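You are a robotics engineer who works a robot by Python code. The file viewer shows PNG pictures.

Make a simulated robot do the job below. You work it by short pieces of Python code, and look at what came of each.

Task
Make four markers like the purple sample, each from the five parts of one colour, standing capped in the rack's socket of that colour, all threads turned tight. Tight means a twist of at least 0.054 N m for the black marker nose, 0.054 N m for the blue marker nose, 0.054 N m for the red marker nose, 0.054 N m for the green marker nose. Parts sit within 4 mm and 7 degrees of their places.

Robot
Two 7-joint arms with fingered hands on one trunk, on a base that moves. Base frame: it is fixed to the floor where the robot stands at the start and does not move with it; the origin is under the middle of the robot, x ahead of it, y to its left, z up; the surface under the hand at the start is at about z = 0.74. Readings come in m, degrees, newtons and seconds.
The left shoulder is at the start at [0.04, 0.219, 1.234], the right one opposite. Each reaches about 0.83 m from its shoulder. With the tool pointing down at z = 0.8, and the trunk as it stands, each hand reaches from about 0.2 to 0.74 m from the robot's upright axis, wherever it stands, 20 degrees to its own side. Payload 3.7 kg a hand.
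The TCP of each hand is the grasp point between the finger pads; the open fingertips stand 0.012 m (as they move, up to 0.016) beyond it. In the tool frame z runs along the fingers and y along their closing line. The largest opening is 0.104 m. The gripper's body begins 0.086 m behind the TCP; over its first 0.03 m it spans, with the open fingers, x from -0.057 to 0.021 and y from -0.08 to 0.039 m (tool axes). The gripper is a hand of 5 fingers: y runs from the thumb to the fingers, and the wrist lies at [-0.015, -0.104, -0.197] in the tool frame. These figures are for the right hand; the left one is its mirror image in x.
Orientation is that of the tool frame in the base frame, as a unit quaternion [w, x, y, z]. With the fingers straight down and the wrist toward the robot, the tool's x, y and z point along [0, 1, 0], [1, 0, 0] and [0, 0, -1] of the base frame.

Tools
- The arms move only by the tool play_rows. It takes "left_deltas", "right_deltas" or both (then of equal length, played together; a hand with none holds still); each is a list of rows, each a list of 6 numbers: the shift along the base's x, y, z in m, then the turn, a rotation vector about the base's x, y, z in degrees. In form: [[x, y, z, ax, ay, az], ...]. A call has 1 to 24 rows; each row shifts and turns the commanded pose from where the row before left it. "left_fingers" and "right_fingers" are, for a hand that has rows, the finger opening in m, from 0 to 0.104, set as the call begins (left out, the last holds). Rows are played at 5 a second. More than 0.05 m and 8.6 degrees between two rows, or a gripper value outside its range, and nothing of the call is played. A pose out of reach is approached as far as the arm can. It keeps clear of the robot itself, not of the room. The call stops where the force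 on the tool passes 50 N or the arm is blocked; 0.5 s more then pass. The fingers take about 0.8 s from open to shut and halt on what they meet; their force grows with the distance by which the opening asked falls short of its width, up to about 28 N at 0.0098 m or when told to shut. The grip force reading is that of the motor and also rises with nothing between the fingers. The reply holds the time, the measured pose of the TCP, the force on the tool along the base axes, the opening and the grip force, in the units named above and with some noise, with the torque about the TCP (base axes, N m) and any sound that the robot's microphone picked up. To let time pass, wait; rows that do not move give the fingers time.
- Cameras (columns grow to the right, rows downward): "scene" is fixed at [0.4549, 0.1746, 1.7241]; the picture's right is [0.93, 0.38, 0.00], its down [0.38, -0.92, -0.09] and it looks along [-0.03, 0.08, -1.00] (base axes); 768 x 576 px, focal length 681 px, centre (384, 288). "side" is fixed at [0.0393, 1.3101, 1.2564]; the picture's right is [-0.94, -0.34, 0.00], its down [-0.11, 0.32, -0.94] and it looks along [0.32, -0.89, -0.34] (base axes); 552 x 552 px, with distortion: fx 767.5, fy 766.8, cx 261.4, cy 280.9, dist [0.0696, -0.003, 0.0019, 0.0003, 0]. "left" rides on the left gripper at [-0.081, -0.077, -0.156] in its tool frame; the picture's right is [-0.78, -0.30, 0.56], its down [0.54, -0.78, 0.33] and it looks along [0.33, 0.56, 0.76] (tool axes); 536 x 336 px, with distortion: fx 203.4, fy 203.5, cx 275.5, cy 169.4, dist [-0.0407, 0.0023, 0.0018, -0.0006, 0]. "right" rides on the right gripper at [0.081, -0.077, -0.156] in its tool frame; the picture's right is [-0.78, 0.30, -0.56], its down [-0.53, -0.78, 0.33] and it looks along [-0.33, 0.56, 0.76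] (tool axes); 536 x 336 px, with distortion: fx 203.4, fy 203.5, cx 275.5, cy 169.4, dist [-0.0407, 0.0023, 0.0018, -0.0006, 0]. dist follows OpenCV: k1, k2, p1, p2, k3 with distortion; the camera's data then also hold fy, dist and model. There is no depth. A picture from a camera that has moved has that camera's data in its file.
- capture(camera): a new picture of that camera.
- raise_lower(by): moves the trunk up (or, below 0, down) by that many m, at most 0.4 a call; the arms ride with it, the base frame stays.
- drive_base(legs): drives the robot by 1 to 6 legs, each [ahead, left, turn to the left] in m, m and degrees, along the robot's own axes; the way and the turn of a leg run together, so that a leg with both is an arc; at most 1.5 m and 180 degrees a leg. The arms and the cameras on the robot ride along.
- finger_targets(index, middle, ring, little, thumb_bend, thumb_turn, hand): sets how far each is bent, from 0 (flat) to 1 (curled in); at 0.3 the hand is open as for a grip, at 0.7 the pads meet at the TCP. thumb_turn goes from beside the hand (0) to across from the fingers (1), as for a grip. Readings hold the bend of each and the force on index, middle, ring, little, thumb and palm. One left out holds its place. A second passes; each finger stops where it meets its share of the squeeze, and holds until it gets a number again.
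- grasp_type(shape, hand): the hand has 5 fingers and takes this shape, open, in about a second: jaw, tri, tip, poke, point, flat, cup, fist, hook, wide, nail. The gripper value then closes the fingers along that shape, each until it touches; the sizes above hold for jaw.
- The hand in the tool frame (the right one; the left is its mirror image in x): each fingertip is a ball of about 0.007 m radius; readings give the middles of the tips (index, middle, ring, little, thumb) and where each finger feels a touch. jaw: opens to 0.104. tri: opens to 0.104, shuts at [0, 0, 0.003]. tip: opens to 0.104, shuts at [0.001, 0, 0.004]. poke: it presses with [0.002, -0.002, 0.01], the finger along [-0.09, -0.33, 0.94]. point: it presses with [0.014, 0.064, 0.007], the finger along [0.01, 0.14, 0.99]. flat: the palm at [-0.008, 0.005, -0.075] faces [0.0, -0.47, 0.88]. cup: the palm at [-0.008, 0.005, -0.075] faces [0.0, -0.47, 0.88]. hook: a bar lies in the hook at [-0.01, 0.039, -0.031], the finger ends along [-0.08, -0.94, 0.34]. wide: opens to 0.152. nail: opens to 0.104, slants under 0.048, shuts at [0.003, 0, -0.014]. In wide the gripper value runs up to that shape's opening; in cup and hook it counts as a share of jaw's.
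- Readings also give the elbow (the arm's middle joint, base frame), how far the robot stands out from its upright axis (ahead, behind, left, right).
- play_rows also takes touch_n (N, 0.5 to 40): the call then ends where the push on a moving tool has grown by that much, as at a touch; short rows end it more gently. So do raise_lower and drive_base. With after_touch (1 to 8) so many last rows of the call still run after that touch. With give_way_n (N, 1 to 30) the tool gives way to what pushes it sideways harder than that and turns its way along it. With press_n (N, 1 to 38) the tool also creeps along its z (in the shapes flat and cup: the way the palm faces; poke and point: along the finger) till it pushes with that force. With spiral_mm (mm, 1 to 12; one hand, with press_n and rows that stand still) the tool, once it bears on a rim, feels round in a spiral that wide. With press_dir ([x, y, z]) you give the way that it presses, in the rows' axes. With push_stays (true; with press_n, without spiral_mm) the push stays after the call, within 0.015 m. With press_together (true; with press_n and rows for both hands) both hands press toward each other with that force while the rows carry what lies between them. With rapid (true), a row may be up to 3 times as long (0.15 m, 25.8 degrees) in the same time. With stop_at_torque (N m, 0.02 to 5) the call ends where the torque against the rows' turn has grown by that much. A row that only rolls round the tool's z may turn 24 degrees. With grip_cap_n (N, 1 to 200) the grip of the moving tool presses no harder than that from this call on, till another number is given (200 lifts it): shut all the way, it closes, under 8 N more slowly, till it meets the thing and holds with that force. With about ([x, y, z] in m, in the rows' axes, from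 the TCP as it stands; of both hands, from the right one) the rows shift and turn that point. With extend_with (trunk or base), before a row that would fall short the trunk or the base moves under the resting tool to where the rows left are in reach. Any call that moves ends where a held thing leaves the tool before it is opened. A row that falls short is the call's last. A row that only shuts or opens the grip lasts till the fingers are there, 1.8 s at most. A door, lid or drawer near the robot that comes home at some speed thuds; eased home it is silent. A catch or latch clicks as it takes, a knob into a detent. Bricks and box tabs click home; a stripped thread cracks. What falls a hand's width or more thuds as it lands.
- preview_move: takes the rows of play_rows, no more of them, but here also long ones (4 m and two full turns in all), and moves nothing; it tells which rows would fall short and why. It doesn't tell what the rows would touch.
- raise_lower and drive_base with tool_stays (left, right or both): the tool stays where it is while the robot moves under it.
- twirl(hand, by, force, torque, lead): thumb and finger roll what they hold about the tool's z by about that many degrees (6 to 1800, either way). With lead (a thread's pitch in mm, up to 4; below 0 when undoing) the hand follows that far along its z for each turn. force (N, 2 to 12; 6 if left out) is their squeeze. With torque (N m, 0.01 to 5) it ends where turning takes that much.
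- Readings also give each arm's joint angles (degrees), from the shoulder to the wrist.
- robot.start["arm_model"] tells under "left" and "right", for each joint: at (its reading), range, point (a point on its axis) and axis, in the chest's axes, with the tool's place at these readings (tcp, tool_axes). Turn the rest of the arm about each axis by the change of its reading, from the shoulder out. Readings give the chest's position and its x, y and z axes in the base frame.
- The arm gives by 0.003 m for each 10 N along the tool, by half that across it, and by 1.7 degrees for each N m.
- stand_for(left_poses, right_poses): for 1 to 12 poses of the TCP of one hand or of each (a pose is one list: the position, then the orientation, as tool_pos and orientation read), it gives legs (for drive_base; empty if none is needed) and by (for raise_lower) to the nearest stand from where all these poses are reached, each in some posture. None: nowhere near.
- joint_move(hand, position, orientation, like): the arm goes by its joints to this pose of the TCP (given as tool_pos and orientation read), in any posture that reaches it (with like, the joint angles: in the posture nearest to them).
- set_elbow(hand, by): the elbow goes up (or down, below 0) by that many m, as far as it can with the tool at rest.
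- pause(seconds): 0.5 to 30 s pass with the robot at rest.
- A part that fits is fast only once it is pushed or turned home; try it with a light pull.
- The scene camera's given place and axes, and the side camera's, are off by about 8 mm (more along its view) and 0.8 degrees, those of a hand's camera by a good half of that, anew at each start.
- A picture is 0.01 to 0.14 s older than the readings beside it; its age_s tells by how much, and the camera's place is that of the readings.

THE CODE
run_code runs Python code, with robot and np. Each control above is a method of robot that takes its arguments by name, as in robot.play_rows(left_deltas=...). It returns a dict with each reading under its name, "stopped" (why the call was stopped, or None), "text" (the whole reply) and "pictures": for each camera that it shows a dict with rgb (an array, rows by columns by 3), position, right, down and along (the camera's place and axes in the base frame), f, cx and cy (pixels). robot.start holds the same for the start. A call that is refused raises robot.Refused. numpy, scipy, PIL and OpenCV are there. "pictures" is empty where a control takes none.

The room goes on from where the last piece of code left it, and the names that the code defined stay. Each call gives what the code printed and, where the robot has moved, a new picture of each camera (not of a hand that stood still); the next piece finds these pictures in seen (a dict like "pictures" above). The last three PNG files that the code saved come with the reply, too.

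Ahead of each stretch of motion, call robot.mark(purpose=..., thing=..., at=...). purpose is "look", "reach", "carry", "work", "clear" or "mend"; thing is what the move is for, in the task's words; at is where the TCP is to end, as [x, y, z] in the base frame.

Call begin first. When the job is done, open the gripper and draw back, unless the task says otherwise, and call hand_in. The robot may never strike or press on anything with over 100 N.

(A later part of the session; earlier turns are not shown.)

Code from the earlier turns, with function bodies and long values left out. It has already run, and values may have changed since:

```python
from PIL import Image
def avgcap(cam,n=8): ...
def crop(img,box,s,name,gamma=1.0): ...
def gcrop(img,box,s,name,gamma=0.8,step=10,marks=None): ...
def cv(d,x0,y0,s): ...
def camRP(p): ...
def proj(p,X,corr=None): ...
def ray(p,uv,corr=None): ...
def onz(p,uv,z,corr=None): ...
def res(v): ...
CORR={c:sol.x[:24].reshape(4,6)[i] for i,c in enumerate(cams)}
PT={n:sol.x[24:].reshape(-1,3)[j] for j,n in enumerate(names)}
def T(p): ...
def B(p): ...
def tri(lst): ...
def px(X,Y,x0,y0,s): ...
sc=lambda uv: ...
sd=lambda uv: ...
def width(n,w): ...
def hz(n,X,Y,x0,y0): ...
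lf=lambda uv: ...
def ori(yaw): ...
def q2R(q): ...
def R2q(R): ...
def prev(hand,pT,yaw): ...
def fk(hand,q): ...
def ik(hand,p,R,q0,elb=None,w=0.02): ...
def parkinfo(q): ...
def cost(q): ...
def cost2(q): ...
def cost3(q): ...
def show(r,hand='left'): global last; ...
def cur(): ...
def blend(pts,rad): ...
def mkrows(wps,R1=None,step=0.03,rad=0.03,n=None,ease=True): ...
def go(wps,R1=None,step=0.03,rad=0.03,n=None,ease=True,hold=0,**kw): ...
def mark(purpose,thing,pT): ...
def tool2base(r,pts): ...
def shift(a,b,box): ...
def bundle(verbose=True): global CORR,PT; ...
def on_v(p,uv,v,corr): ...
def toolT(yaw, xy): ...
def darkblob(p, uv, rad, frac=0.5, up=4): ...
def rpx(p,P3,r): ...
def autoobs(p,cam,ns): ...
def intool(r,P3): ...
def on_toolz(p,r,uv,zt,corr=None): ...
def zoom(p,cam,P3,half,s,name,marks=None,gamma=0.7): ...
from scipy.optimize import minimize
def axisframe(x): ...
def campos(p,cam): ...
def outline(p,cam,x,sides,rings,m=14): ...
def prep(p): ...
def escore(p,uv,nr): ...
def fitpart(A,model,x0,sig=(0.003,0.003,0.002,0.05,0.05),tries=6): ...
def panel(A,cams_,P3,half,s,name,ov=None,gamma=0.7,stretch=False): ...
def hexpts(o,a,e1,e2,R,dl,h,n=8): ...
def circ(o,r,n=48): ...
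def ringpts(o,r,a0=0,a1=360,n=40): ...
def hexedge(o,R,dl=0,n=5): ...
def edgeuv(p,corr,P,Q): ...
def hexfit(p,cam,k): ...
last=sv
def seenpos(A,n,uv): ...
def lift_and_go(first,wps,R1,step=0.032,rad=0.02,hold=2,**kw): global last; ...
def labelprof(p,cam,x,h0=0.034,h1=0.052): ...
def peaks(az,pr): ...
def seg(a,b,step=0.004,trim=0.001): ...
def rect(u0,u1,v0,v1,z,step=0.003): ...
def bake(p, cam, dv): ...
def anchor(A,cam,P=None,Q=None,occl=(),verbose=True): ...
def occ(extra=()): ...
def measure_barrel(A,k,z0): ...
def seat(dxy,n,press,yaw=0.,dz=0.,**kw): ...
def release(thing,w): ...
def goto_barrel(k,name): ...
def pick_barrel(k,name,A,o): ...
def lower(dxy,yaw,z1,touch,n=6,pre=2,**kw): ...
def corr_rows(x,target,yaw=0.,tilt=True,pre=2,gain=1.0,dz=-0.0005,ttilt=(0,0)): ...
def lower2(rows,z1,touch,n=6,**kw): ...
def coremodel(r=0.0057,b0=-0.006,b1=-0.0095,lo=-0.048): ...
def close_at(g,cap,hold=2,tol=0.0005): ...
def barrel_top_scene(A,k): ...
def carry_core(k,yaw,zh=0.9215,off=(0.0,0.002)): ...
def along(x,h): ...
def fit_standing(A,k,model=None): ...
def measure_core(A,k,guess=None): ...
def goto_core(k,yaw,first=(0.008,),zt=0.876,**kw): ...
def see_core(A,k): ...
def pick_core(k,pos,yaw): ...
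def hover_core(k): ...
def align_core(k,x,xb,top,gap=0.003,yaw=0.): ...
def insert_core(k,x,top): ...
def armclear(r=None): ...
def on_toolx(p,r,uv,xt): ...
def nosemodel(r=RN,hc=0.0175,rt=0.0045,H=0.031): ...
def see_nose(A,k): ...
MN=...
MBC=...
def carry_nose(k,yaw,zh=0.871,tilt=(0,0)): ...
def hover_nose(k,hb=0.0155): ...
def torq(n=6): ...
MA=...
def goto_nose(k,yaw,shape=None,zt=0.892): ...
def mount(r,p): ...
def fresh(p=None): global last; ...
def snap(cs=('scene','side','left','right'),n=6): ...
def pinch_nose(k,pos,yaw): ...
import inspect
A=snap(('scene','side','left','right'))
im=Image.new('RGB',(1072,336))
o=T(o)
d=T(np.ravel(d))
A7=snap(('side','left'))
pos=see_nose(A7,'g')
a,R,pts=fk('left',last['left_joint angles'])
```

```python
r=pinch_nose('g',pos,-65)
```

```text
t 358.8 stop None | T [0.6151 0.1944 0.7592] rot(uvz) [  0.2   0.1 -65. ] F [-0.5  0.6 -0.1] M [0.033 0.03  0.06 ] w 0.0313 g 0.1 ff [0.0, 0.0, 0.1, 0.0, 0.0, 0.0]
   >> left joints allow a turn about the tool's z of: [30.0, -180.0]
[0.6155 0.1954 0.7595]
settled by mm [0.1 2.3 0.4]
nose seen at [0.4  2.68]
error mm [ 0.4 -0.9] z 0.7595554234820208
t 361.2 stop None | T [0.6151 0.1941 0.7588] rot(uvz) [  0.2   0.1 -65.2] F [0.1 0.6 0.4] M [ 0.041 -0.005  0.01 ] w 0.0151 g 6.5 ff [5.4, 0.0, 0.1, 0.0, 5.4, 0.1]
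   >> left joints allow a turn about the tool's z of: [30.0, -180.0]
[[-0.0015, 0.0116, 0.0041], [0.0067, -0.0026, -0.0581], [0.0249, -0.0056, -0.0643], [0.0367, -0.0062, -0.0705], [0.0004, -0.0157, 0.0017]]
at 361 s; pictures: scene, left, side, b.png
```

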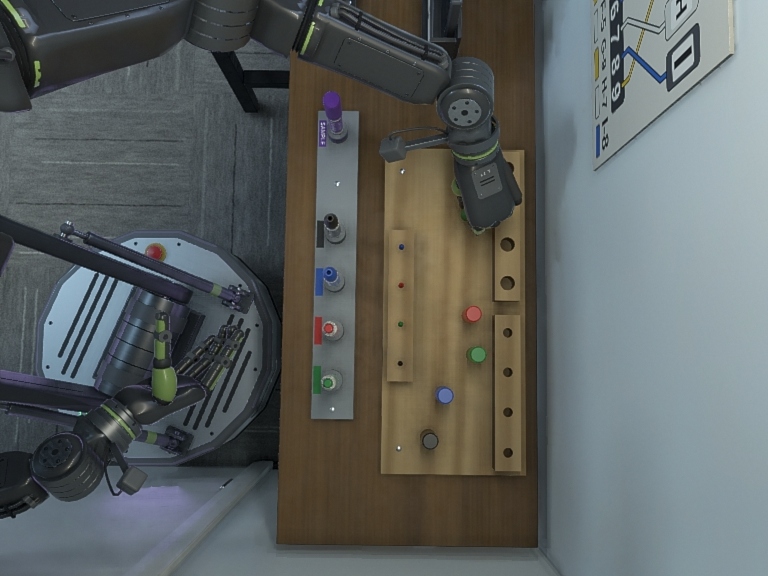

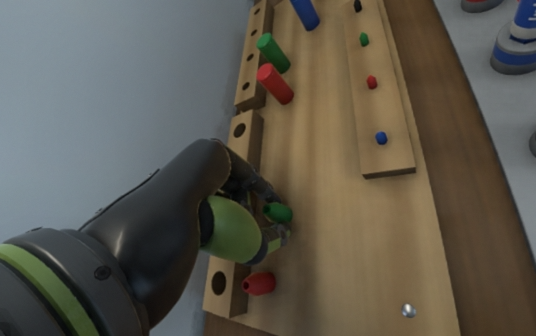

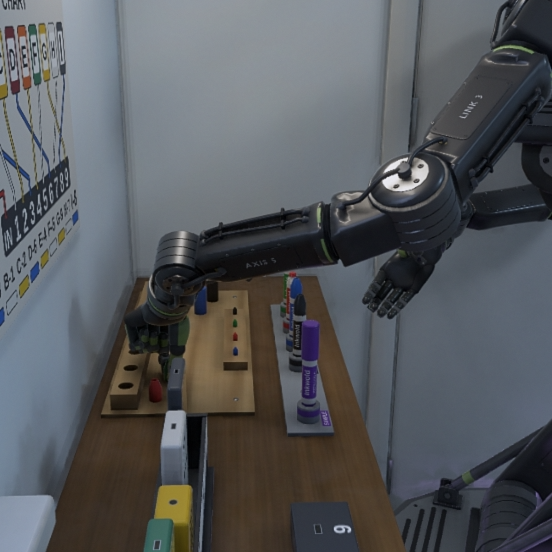

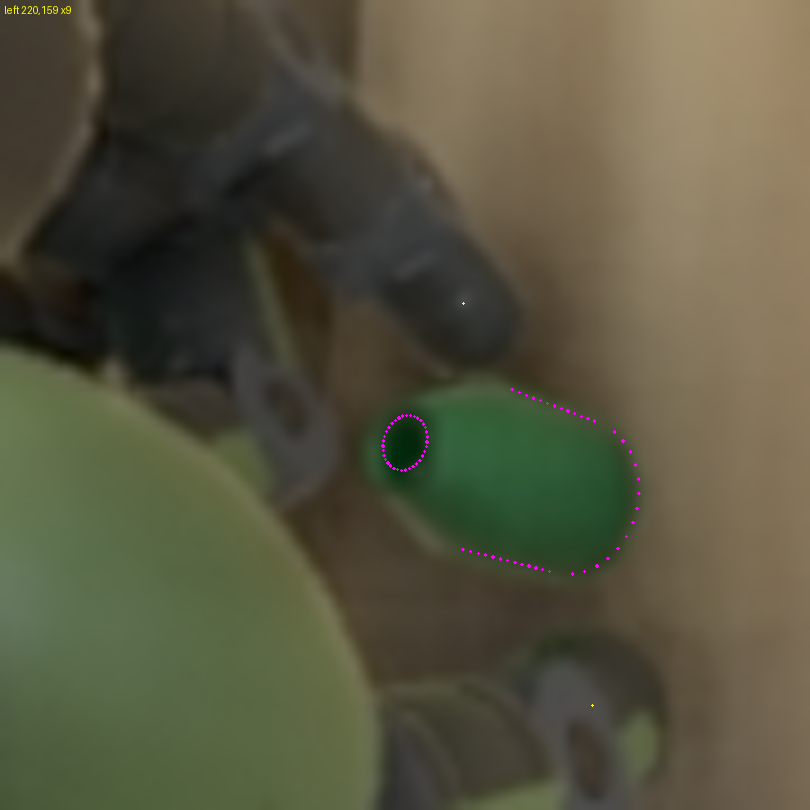

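```python
carry_nose('g',-8)
A9,x,xb,top=hover_nose('g')
```

```text
t 365.4 stop None | T [ 0.4224 -0.0482  0.8713] rot(uvz) [-0.2  0.  -8.2] F [-0.7 -0.2  0. ] M [ 0.022  0.002 -0.01 ] w 0.0157 g 3.0 ff [2.6, 0.0, 0.0, 0.1, 2.5, 0.1]
   >> left joints allow a turn about the tool's z of: [260.0, -40.0]
[[0.0003, 0.0137, 0.0035], [0.008, -0.0044, -0.0549], [0.0248, -0.0061, -0.0612], [0.0373, -0.0069, -0.0664], [-0.0007, -0.0161, 0.0036]] [22.4, 24.6, -49.4, 121.4, -0.1, -100.2, 64.2]
settled by mm [1.1 1.  0.4]
anchor left 435 d mm [-1.18 -1.57  0.86] deg [-0.02  0.06 -0.02]
anchor right 588 d mm [-0.03 -0.31  0.56] deg [ 0.02 -0.01  0.01]
barrel foot [-0.06  0.24  0.75] top [-0.11  0.24  0.65] tilt [-0.03  0.  ]
nose bottom - neck top mm [-1.99 -3.68 15.62] tilt [-0.71  0.98] in tool [-4.0132 -2.0782  1.9983]
at 365 s; pictures: scene, left, side, a.png
```

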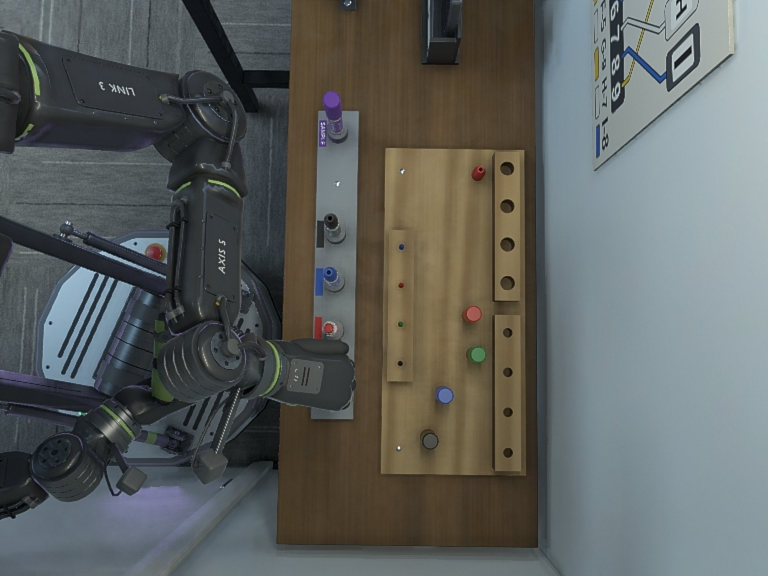

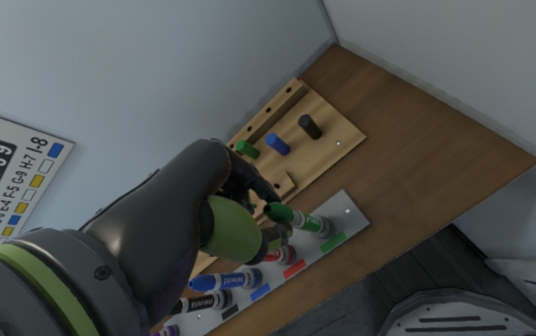

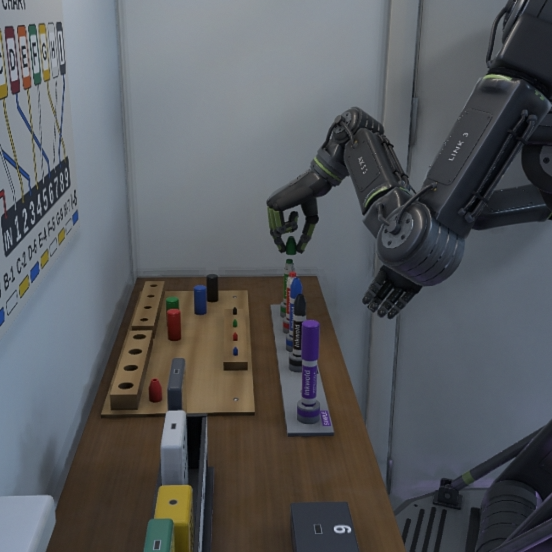

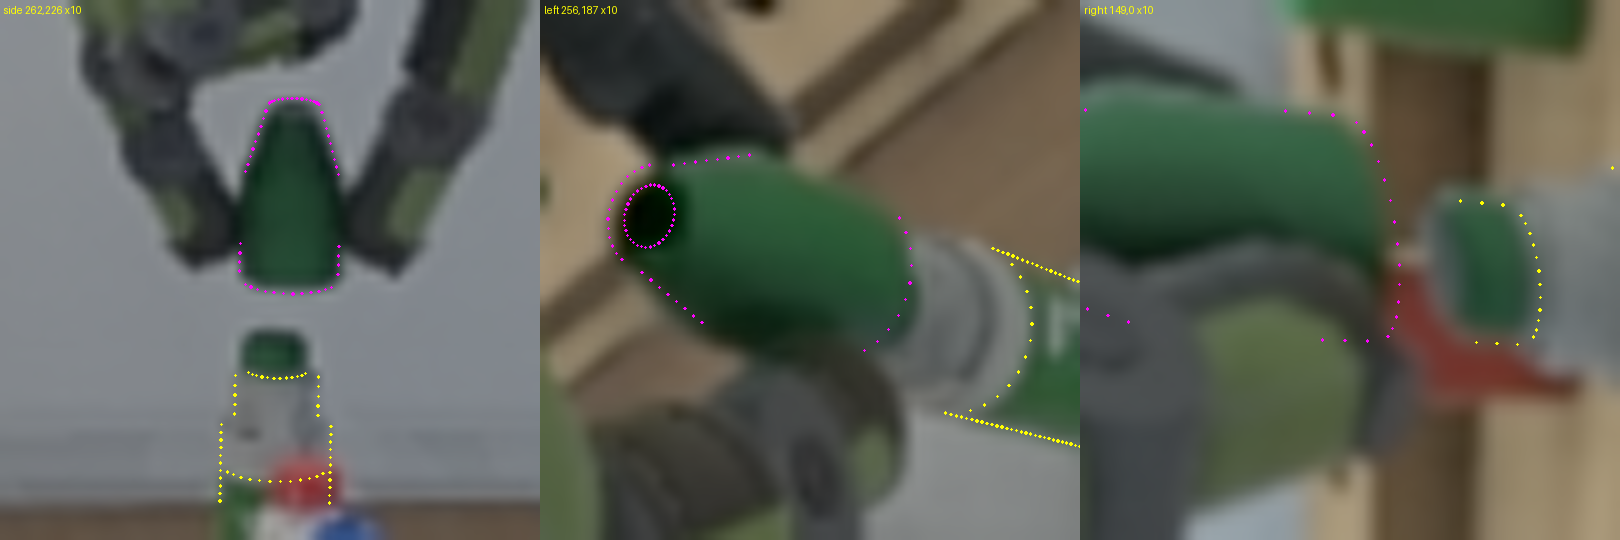

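```python
rows=corr_rows(x,top,gain=1.0,pre=3,dz=-0.0015)
r=robot.play_rows(left_deltas=rows+[[0.]*6]*2);show(r);print(r['left_fingertips'])
A9,x,xb,top=hover_nose('g',hb=0.014)
```

```text
t 366.5 stop None | T [ 0.4238 -0.0458  0.8674] rot(uvz) [ 1.2  0.7 -8.1] F [-0.   0.4 -0.1] M [-0.017 -0.015  0.01 ] w 0.0162 g 3.3 ff [2.2, 0.1, 0.0, 0.1, 2.2, 0.1]
   >> left joints allow a turn about the tool's z of: [250.0, -40.0]
[[0.0003, 0.0137, 0.0035], [0.008, -0.0044, -0.0549], [0.0248, -0.0061, -0.0612], [0.0373, -0.0069, -0.0664], [0.0011, -0.017, 0.0023]]
settled by mm [2.2 2.5 0.8]
anchor left 438 d mm [-1.15 -2.35  0.01] deg [-0.11  0.08 -0.09]
anchor right 589 d mm [-0.11 -0.29  0.62] deg [ 0.01 -0.01  0.  ]
barrel foot [-0.06  0.11  0.76] top [-0.04  0.21  0.66] tilt [0.02 0.06]
nose bottom - neck top mm [-1.3  -0.61  9.94] tilt [4.07 2.99] in tool [-4.6987 -2.7303  4.206 ]
at 367 s; pictures: scene, left, side, a.png
```

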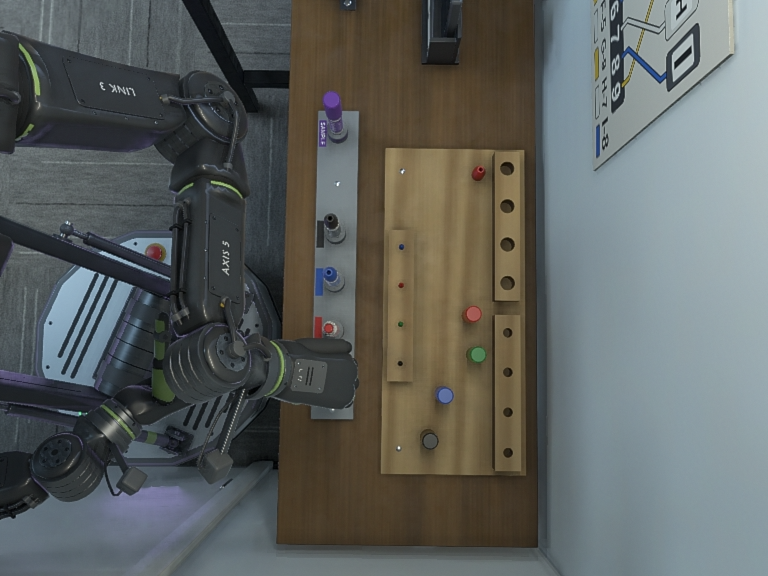

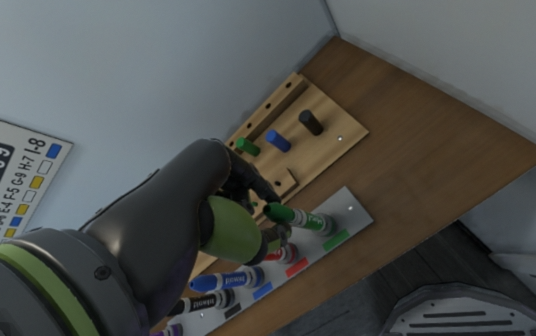

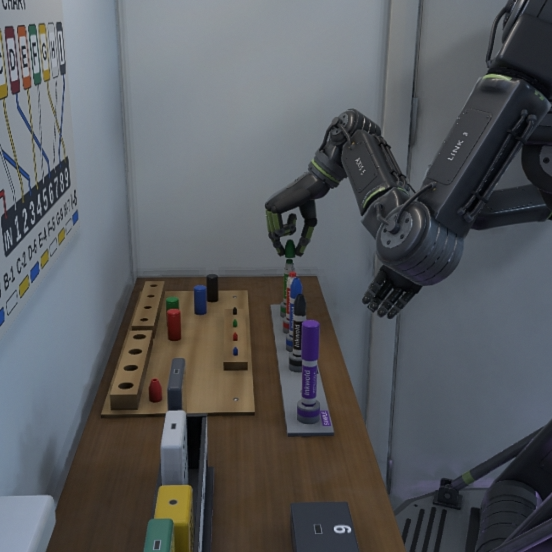

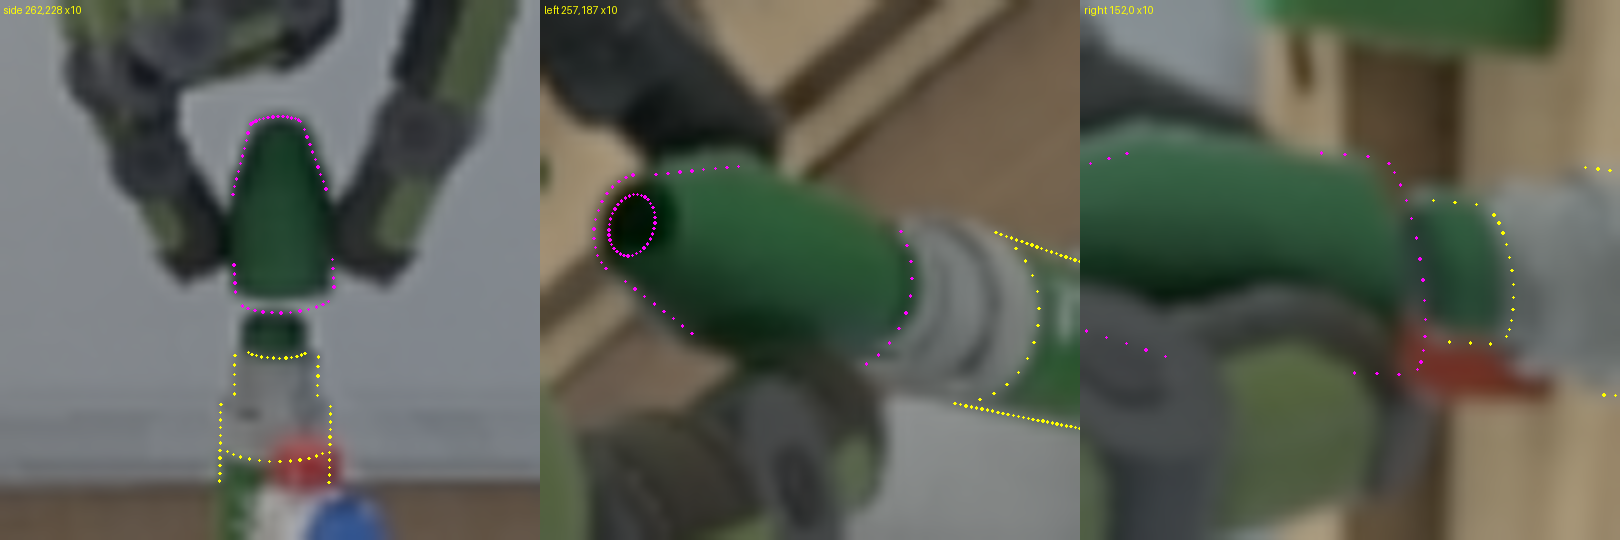

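```python
def refit_nose(A,xb,top,x0,sig=(0.002,0.002,0.0006,0.05,0.05)):
    x=fitpart(A,MN,x0,sig=sig,tries=8)
    print('nose bottom - neck top mm',((x[:3]-top)*1000).round(2),'tilt',np.degrees(x[3:]).round(2),'in tool',intool(A['r'],B(along(x,0.011)))*1000,[round(escore(A[c],*outline(A[c],c,x,*MN[c])),1) for c in MN])
    ov={c:[((255,0,255),outline(A[c],c,x,*MN[c])[0]),((255,255,0),outline(A[c],c,xb,*MBC[c])[0])] for c in MN}
    panel(A,['side','left','right'],B(0.5*(top+along(x,0.015))),27,10,'a.png',ov);return x
print([round(escore(A9[c],*outline(A9[c],c,x,*MN[c])),1) for c in MN])
x=refit_nose(A9,xb,top,[top[0]-0.0007,top[1]-0.0005,top[2]+0.0122,0,0])
```

```text
[np.float64(443.0), np.float64(108.9), np.float64(486.8)]
nose bottom - neck top mm [-0.86 -1.49 11.43] tilt [2.2  1.98] in tool [-5.7189 -2.5176  2.6577] [np.float64(408.7), np.float64(131.2), np.float64(488.4)]
at 367 s; pictures: a.png
```

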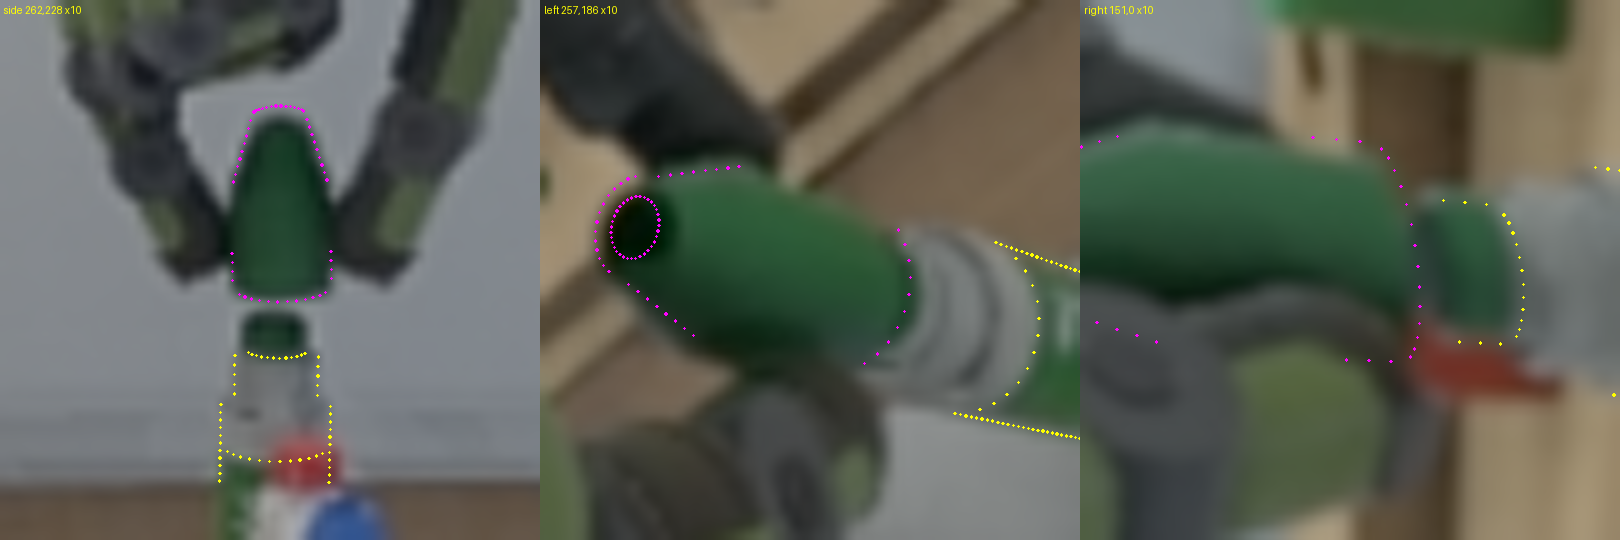

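```python
def widefit(A,xb,top,c0,model=None,h0=0.011,show_=True,tv=(-0.3,-0.15,0,0.15),tu=(0,)):
    model=model or MN;res=[]
    for a in tu:
      for b in tv:
        x0=[c0[0]-a*h0,c0[1]-b*h0,c0[2]-h0,a,b]
        xx=fitpart(A,model,x0,sig=(0.002,0.003,0.0015,0.08,0.12),tries=3);s=[escore(A[c],*outline(A[c],c,xx,*model[c])) for c in model]
        res.append((sum(s),xx));print(np.round(s,1),round(sum(s),1),((xx[:3]-top)*1000).round(2),np.degrees(np.arctan(xx[3:])).round(1))
    x=max(res,key=lambda t:t[0])[1]
    ov={c:[((255,0,255),outline(A[c],c,x,*model[c])[0])] for c in model}
    panel(A,['side','left','right'],B(0.5*(top+along(x,0.015))),27,10,'a.png',ov);return x
x=widefit(A9,xb,top,along(x,0.011))
print(intool(A9['r'],B(along(x,0.011)))*1000)
```

```text
[462.9 123.9 320.5] 907.4 [-0.59  2.98 10.41] [  1.2 -16.8]
[439.4 107.  454.7] 1001.0 [-0.23  3.8  11.45] [ 0.5 -9.5]
[410.1 129.1 489.6] 1028.8 [-0.89 -1.56 11.38] [2.4 2.2]
[438.1 107.9 489.1] 1035.1 [-0.98 -1.13 10.09] [3.8 3.5]
[-5.081  -2.4067  4.0375]
at 367 s; pictures: a.png
```

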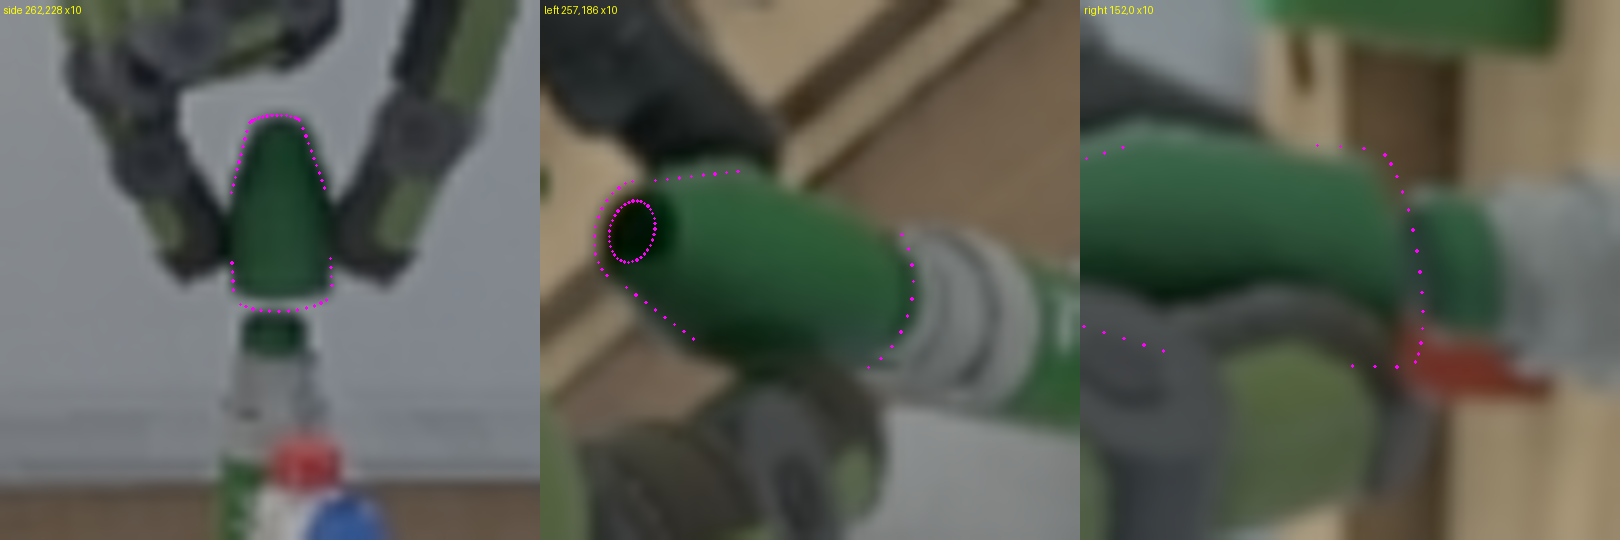

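```python
MN2={'side':([(0.001,0.0085,0.006,0.0085),(0.019,0.008,0.03,0.0048)],[(0.0,0.0085,-60,60),(0.031,0.0045,110,250)]),
     'left':([(0.02,0.0078,0.03,0.0048)],[(0.0,0.0085,-50,50),(0.031,0.0027,-180,180),(0.031,0.0045,110,250)])}
x=widefit(A9,xb,top,along(x,0.011),model=MN2,tv=(-0.35,-0.25,-0.15,0))
ov={c:[((255,0,255),outline(A9[c],c,x,*MN[c])[0])] for c in MN}
panel(A9,['side','left','right'],B(along(x,0.012)),{'side':20,'left':30,'right':40},7,'a.png',ov,gamma=0.6)
print(intool(A9['r'],B(along(x,0.011)))*1000)
```

```text
[464.4 319.9] 784.3 [-0.44  4.03 10.7 ] [  0.9 -19.2]
[442.  342.6] 784.6 [-0.83  2.84 10.65] [  3.3 -16.5]
[446.3 472.9] 919.2 [-0.8   1.42  9.89] [ 3.  -1.1]
[443.2 487. ] 930.2 [-1.32 -0.71  9.89] [4.1 3.3]
[-4.7434 -2.7353  4.2577]
at 367 s; pictures: a.png
```

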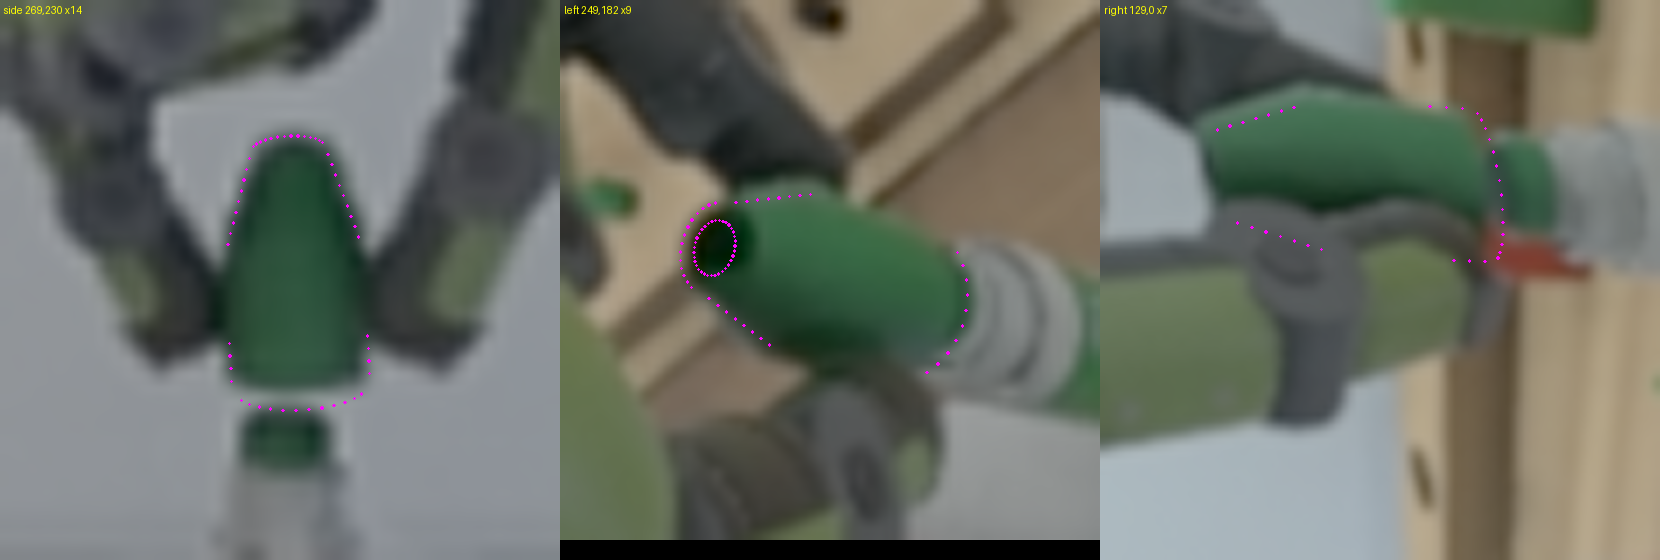

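```python
gcrop(A9['side']['f32'],(274,230,306,270),24,'a.png',gamma=0.6,step=4)
gcrop(A9['left']['f32'],(256,194,306,232),22,'b.png',gamma=0.6,step=4)
gcrop(A9['right']['f32'],(136,2,206,44),18,'c.png',gamma=0.6,step=4)
```

```text
at 367 s; pictures: a.png, b.png, c.png
```

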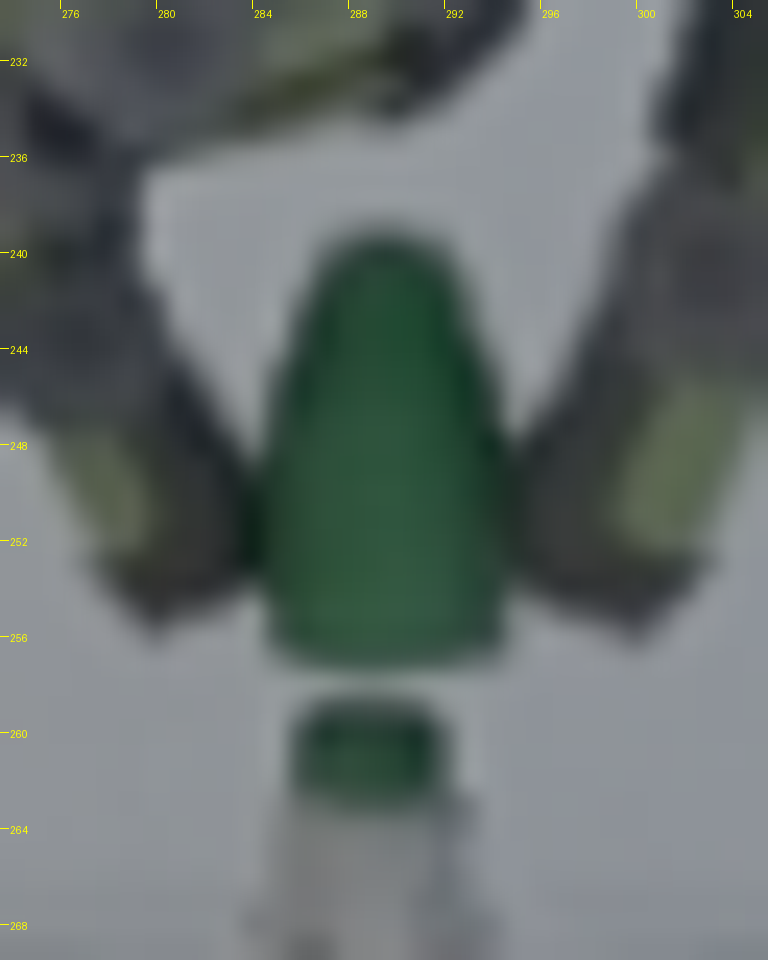

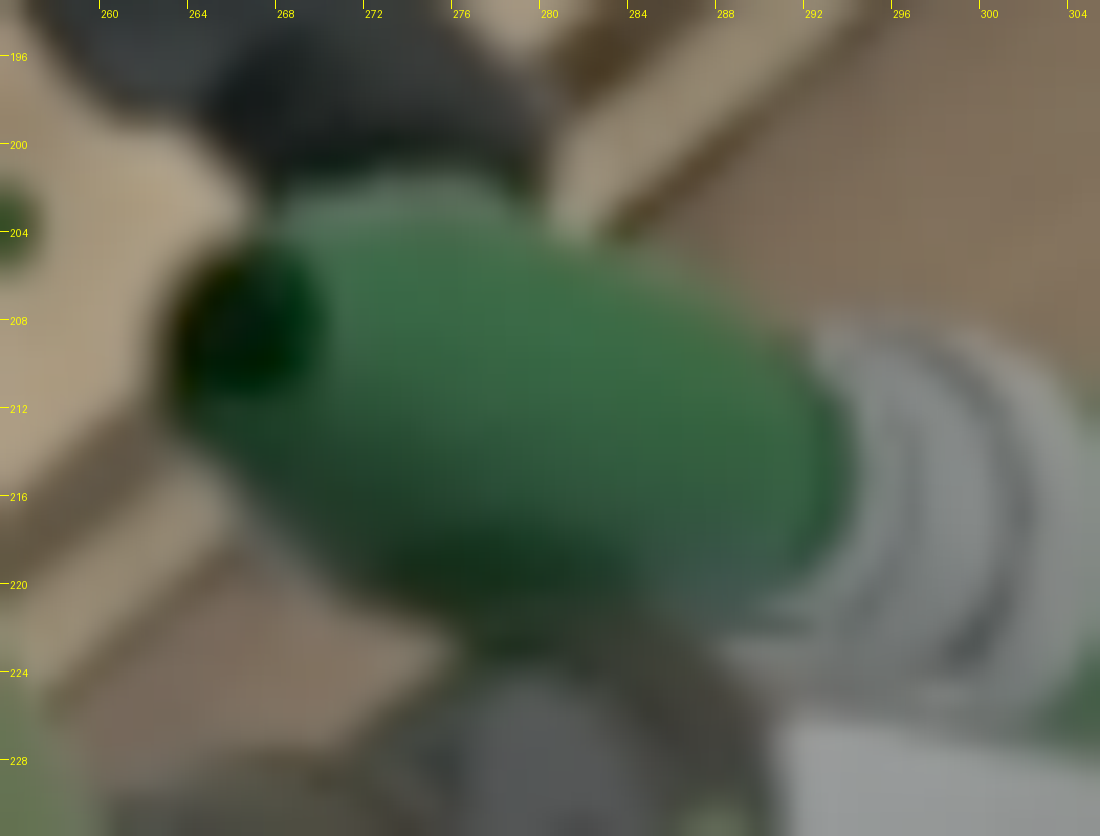

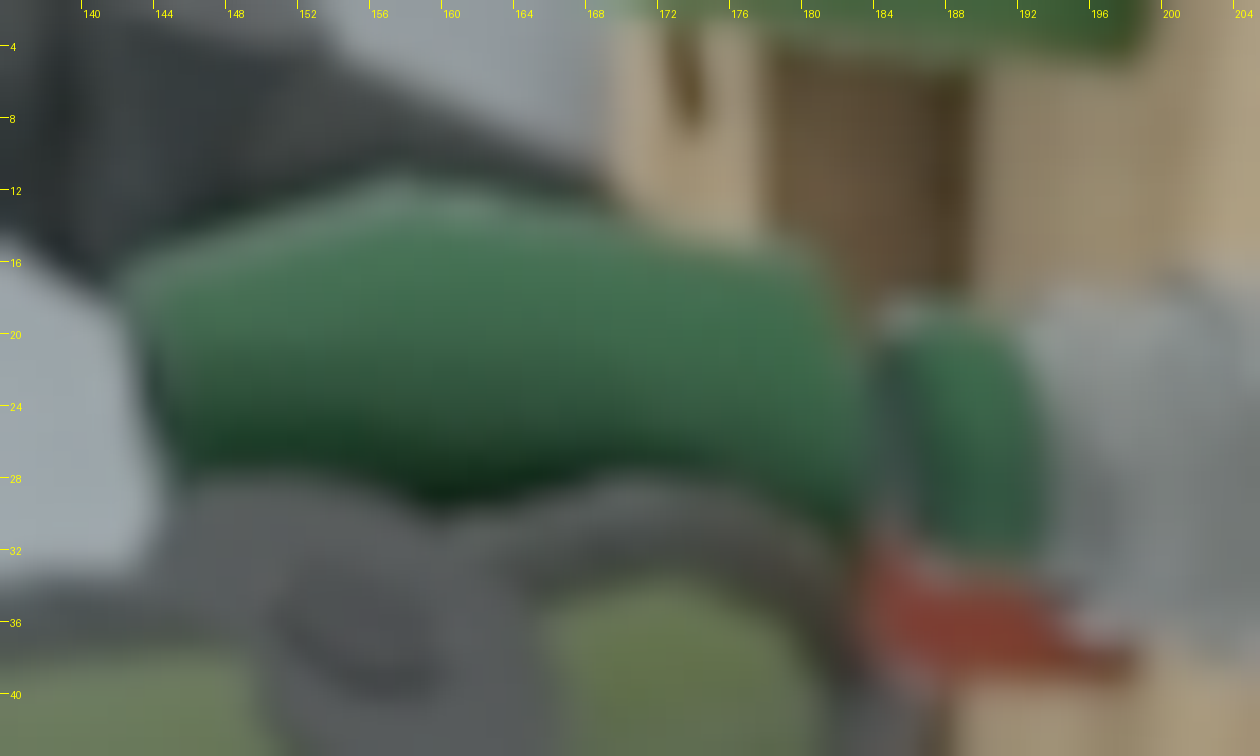

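```python
from scipy.spatial import ConvexHull
from scipy.optimize import least_squares
def hullres(p,cam,x,rings,pts):
    o,a,e1,e2=axisframe(x);an=np.linspace(0,2*np.pi,72,endpoint=False)
    P=np.concatenate([o+a*h+r*(np.outer(np.cos(an),e1)+np.outer(np.sin(an),e2)) for h,r in rings])
    uv=proj(p,P,CORR[cam]);H=ConvexHull(uv)
    return (np.array(pts)@H.equations[:,:2].T+H.equations[:,2]).max(1),uv[H.vertices]
NR=[(0,0.0085),(0.0175,0.0085),(0.031,0.0045)]
pk={'side':[(289.5,239.0),(286.7,240.2),(292.3,240.2),(285.2,244.5),(293.8,244.5),(284.4,255.5),(294.7,255.5),(289.3,257.6),(286,257.3),(293,257.3)],
    'left':[(262.4,209),(263.3,205.8),(263,213),(267,218.5),(270.5,221),(275.5,200.9),(271,202),(284,204.4),(288.5,206.6),(292,209.3),(294.4,214.5),(293.6,218.5),(290,221.8)],
    'right':[(142,16.5),(150,13.6),(157.5,11.2),(168,13),(179.5,15),(181.8,18),(183.5,24),(143.2,22.5),(144.3,27)]}
def f(y):
    x=np.r_[top+y[:3]*1e-3,y[3:5]];rr=[(0,0.0085+y[5]*1e-3),(0.0175+y[7]*1e-3,0.0085+y[6]*1e-3),(0.031,0.0045+y[8]*1e-3)]
    return np.concatenate([hullres(A9[c],c,x,rr,pk[c])[0] for c in pk]+[proj(A9['left'],B(along(x,0.031)),CORR['left'])[0]-[266.7,208.3],y[5:]*[1,1,0.5,1]])
s=least_squares(f,[0,0,11,0,-0.2,0,0,0,0]);print(s.x.round(2),np.degrees(np.arctan(s.x[3:5])),s.fun.round(1))
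x=np.r_[top+s.x[:3]*1e-3,s.x[3:5]]
ov={c:[((255,0,255),hullres(A9[c],c,x,NR,pk[c])[1]),((255,255,0),pk[c])] for c in pk}
panel(A9,['side','left','right'],B(along(x,0.012)),{'side':20,'left':30,'right':40},7,'a.png',ov,gamma=0.6)
print(intool(A9['r'],B(along(x,0.011)))*1000)
```

```text
[-1.74 -0.87 11.11  0.07  0.02 -0.05  0.92  1.23  0.1 ] [3.913  0.9375] [-0.7 -0.4 -0.3 -0.4 -0.8  0.8 -0.5 -0.3  0.  -0.2 -0.3 -0.2  0.4  0.9  0.2  0.2  0.1 -0.2 -0.1 -0.2  0.8  0.8 -0.3  0.4  0.3  0.1 -0.  -0.1 -1.  -0.9 -0.5
 -0.6 -0.5  0.  -0.1  0.9  0.6  0.1]
[-5.3839 -3.1194  3.0076]
at 367 s; pictures: a.png
```

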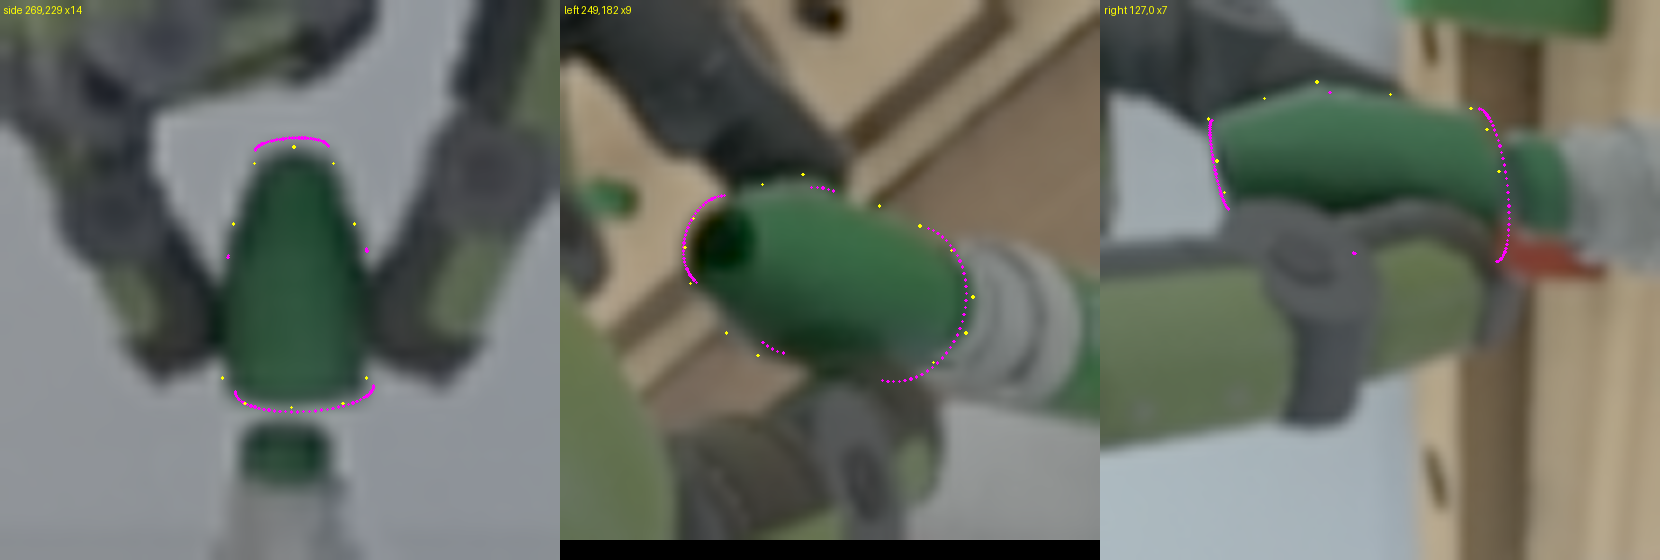

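```python
ims=[]
for k in 'bk':
    xs=fit_standing(A9,k,MA);xn=np.r_[along(xs,0.085),xs[3:]]
    ov={c:[((255,0,255),np.concatenate([outline(A9[c],c,xn,[(0,0.0085,0.0175,0.0085),(0.0175,0.0085,0.031,0.0045)],[(0,0.0085,-80,80),(0.031,0.0045,-180,180)])[0]]))] for c in ('side','left','right')}
    panel(A9,['side','left','right'],B(along(xn,0.012)),{'side':20,'left':30,'right':30},9,'a.png' if k=='b' else 'b.png',ov,gamma=0.6)
```

```text
barrel foot [0.27 0.81 0.27] top [-0.02  0.06  0.17] tilt [-0.18 -0.46]
barrel foot [0.36 0.67 0.41] top [0.27 0.35 0.31] tilt [-0.06 -0.2 ]
at 367 s; pictures: a.png, b.png
```

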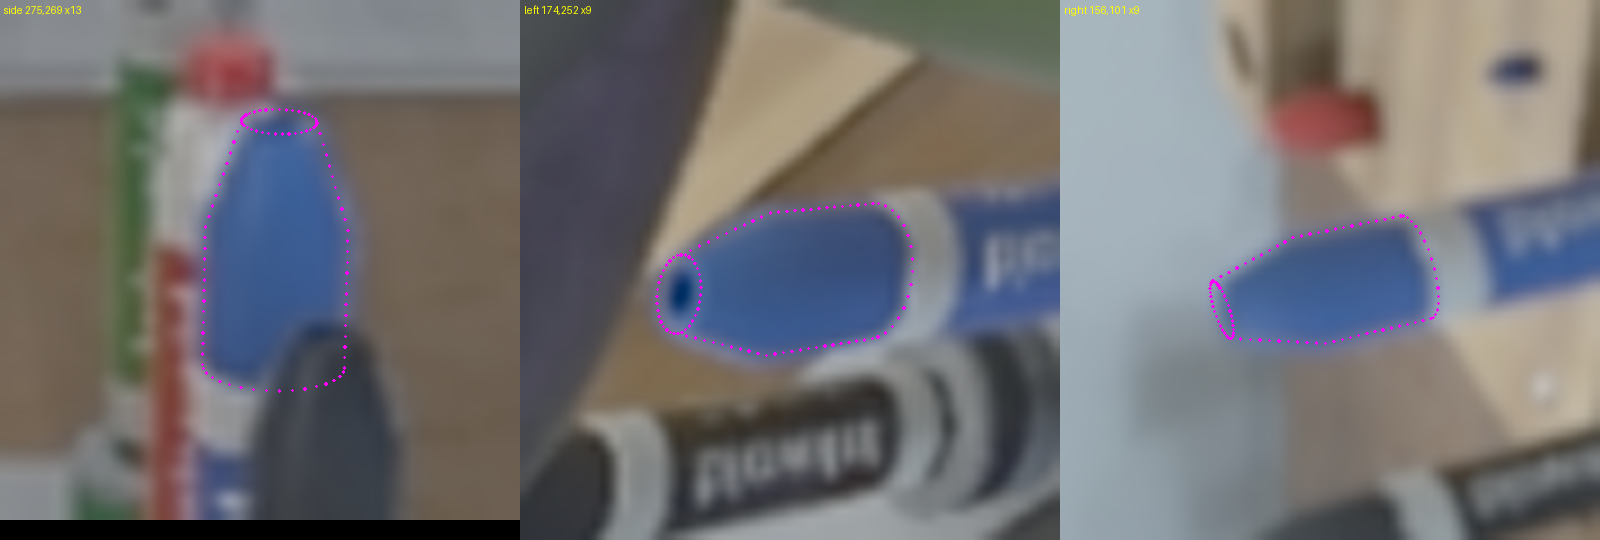

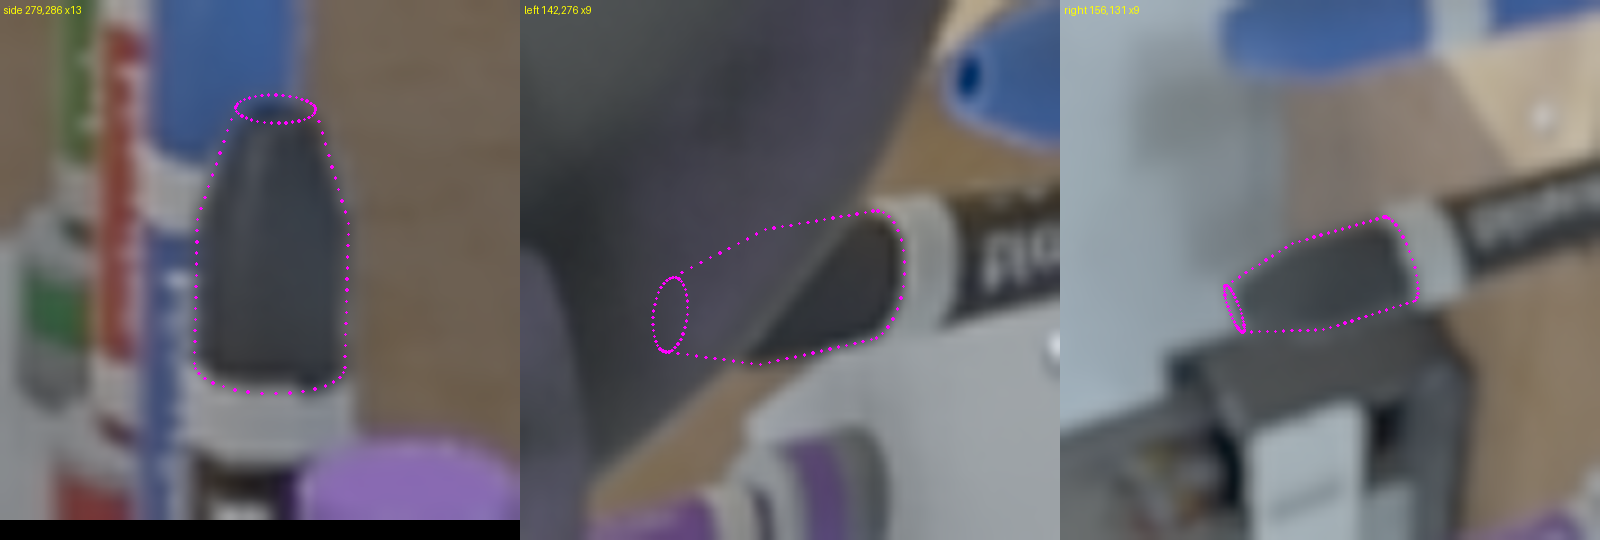

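```python
def shp(y): return ([(0.001,y[0],y[2]-0.001,y[1]),(y[2]+0.001,y[1]+(y[3]-y[1])*0.001/(y[4]-y[2]),y[4]-0.001,y[3]+(y[1]-y[3])*0.001/(y[4]-y[2]))],[(0,y[0],-70,70),(y[4],y[3],110,250)])
def outl_n(p,cam,x,y):
    # fixed number of samples
    s,r=shp(y);sides=[]
    for h0,r0,h1,r1 in s:
        for f in (0,1,2,3):
            a=f/4;b=a+0.003/(h1-h0)*0.9
            sides.append((h0+a*(h1-h0),r0+a*(r1-r0),h0+b*(h1-h0),r0+b*(r1-r0)))
    return outline(p,cam,x,sides,r)
y0=np.array([0.0085,0.0085,0.0185,0.0045,0.031])
xs=fit_standing(A9,'b',MA);xn=np.r_[along(xs,0.085),xs[3:]]
for nm,p,cam,xx in (('green on board',A7['left'],'left',np.r_[pos[:2],0.745,0,0]),('blue left',A9['left'],'left',xn),('blue right',A9['right'],'right',xn)):
    def f(z): 
        x_=xx+np.r_[z[5:7]*1e-3,0,0,0];return -escore(p,*outl_n(p,cam,x_,y0+z[:5]*1e-3))+1.0*(z@z)
    s=min((minimize(f,np.random.default_rng(i).normal(size=7)*0.3,method='Powell',options=dict(direc=np.eye(7)*0.3)) for i in range(5)),key=lambda s:s.fun)
    print(nm,((y0+s.x[:5]*1e-3)*1000).round(2),s.x[5:].round(2))
```

```text
barrel foot [0.27 0.81 0.27] top [-0.02  0.06  0.17] tilt [-0.18 -0.46]
green on board [ 8.39  8.25 19.46  4.12 30.07] [ 0.05 -0.21]
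blue left [ 8.18  9.76 18.75  1.93 30.77] [-0.07  0.27]
blue right [ 7.69  8.43 18.18  3.62 29.91] [0.89 1.09]
at 367 s; pictures: none, as the robot has not moved
```

```python
x=np.r_[top+[-0.00105,0.0,0.011],np.radians(0.5),np.radians(-3)]
rows=corr_rows(x,top,gain=1.0,pre=2,dz=-0.0005)
r=lower2(rows,0.850,2.2,n=8)
A9=snap(('side','left','right'),10)
for c in('left','right'): anchor(A9,c,occl=occ())
xb=fit_standing(A9,'g',MA);top=along(xb,0.094)
x=refit_nose(A9,xb,top,np.r_[top[:2],cur()[0][2]-0.0140,0,0],sig=(0.001,0.001,0.002,0.05,0.05))
```

```text
t 368.8 stop None | T [ 0.4249 -0.0449  0.85  ] rot(uvz) [-1.9  0.1 -8.1] F [-0.1  1.   2.5] M [0.011 0.028 0.   ] w 0.014 g 3.4 ff [2.5, 0.1, 0.0, 0.1, 2.6, 0.1]
   >> left joints allow a turn about the tool's z of: [260.0, -50.0]
[[0.0003, 0.0137, 0.0035], [0.008, -0.0044, -0.0549], [0.0248, -0.0061, -0.0612], [0.0373, -0.0069, -0.0664], [0.0002, -0.0163, 0.003]]
settled by mm [ 1.2  3.  -0.4]
anchor left 431 d mm [-0.89 -2.79  1.18] deg [-0.07  0.03 -0.11]
anchor right 588 d mm [ 0.1  -0.17  0.56] deg [ 0.01 -0.02 -0.01]
barrel foot [ 0.6  -0.03  0.29] top [-0.28  0.79  0.18] tilt [-0.53  0.5 ]
nose bottom - neck top mm [ 0.71  0.56 -5.45] tilt [-0.69 -0.49] in tool [-4.8035 -2.0382  1.5745] [np.float64(426.1), np.float64(122.0), np.float64(471.7)]
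at 369 s; pictures: scene, left, side, a.png
```

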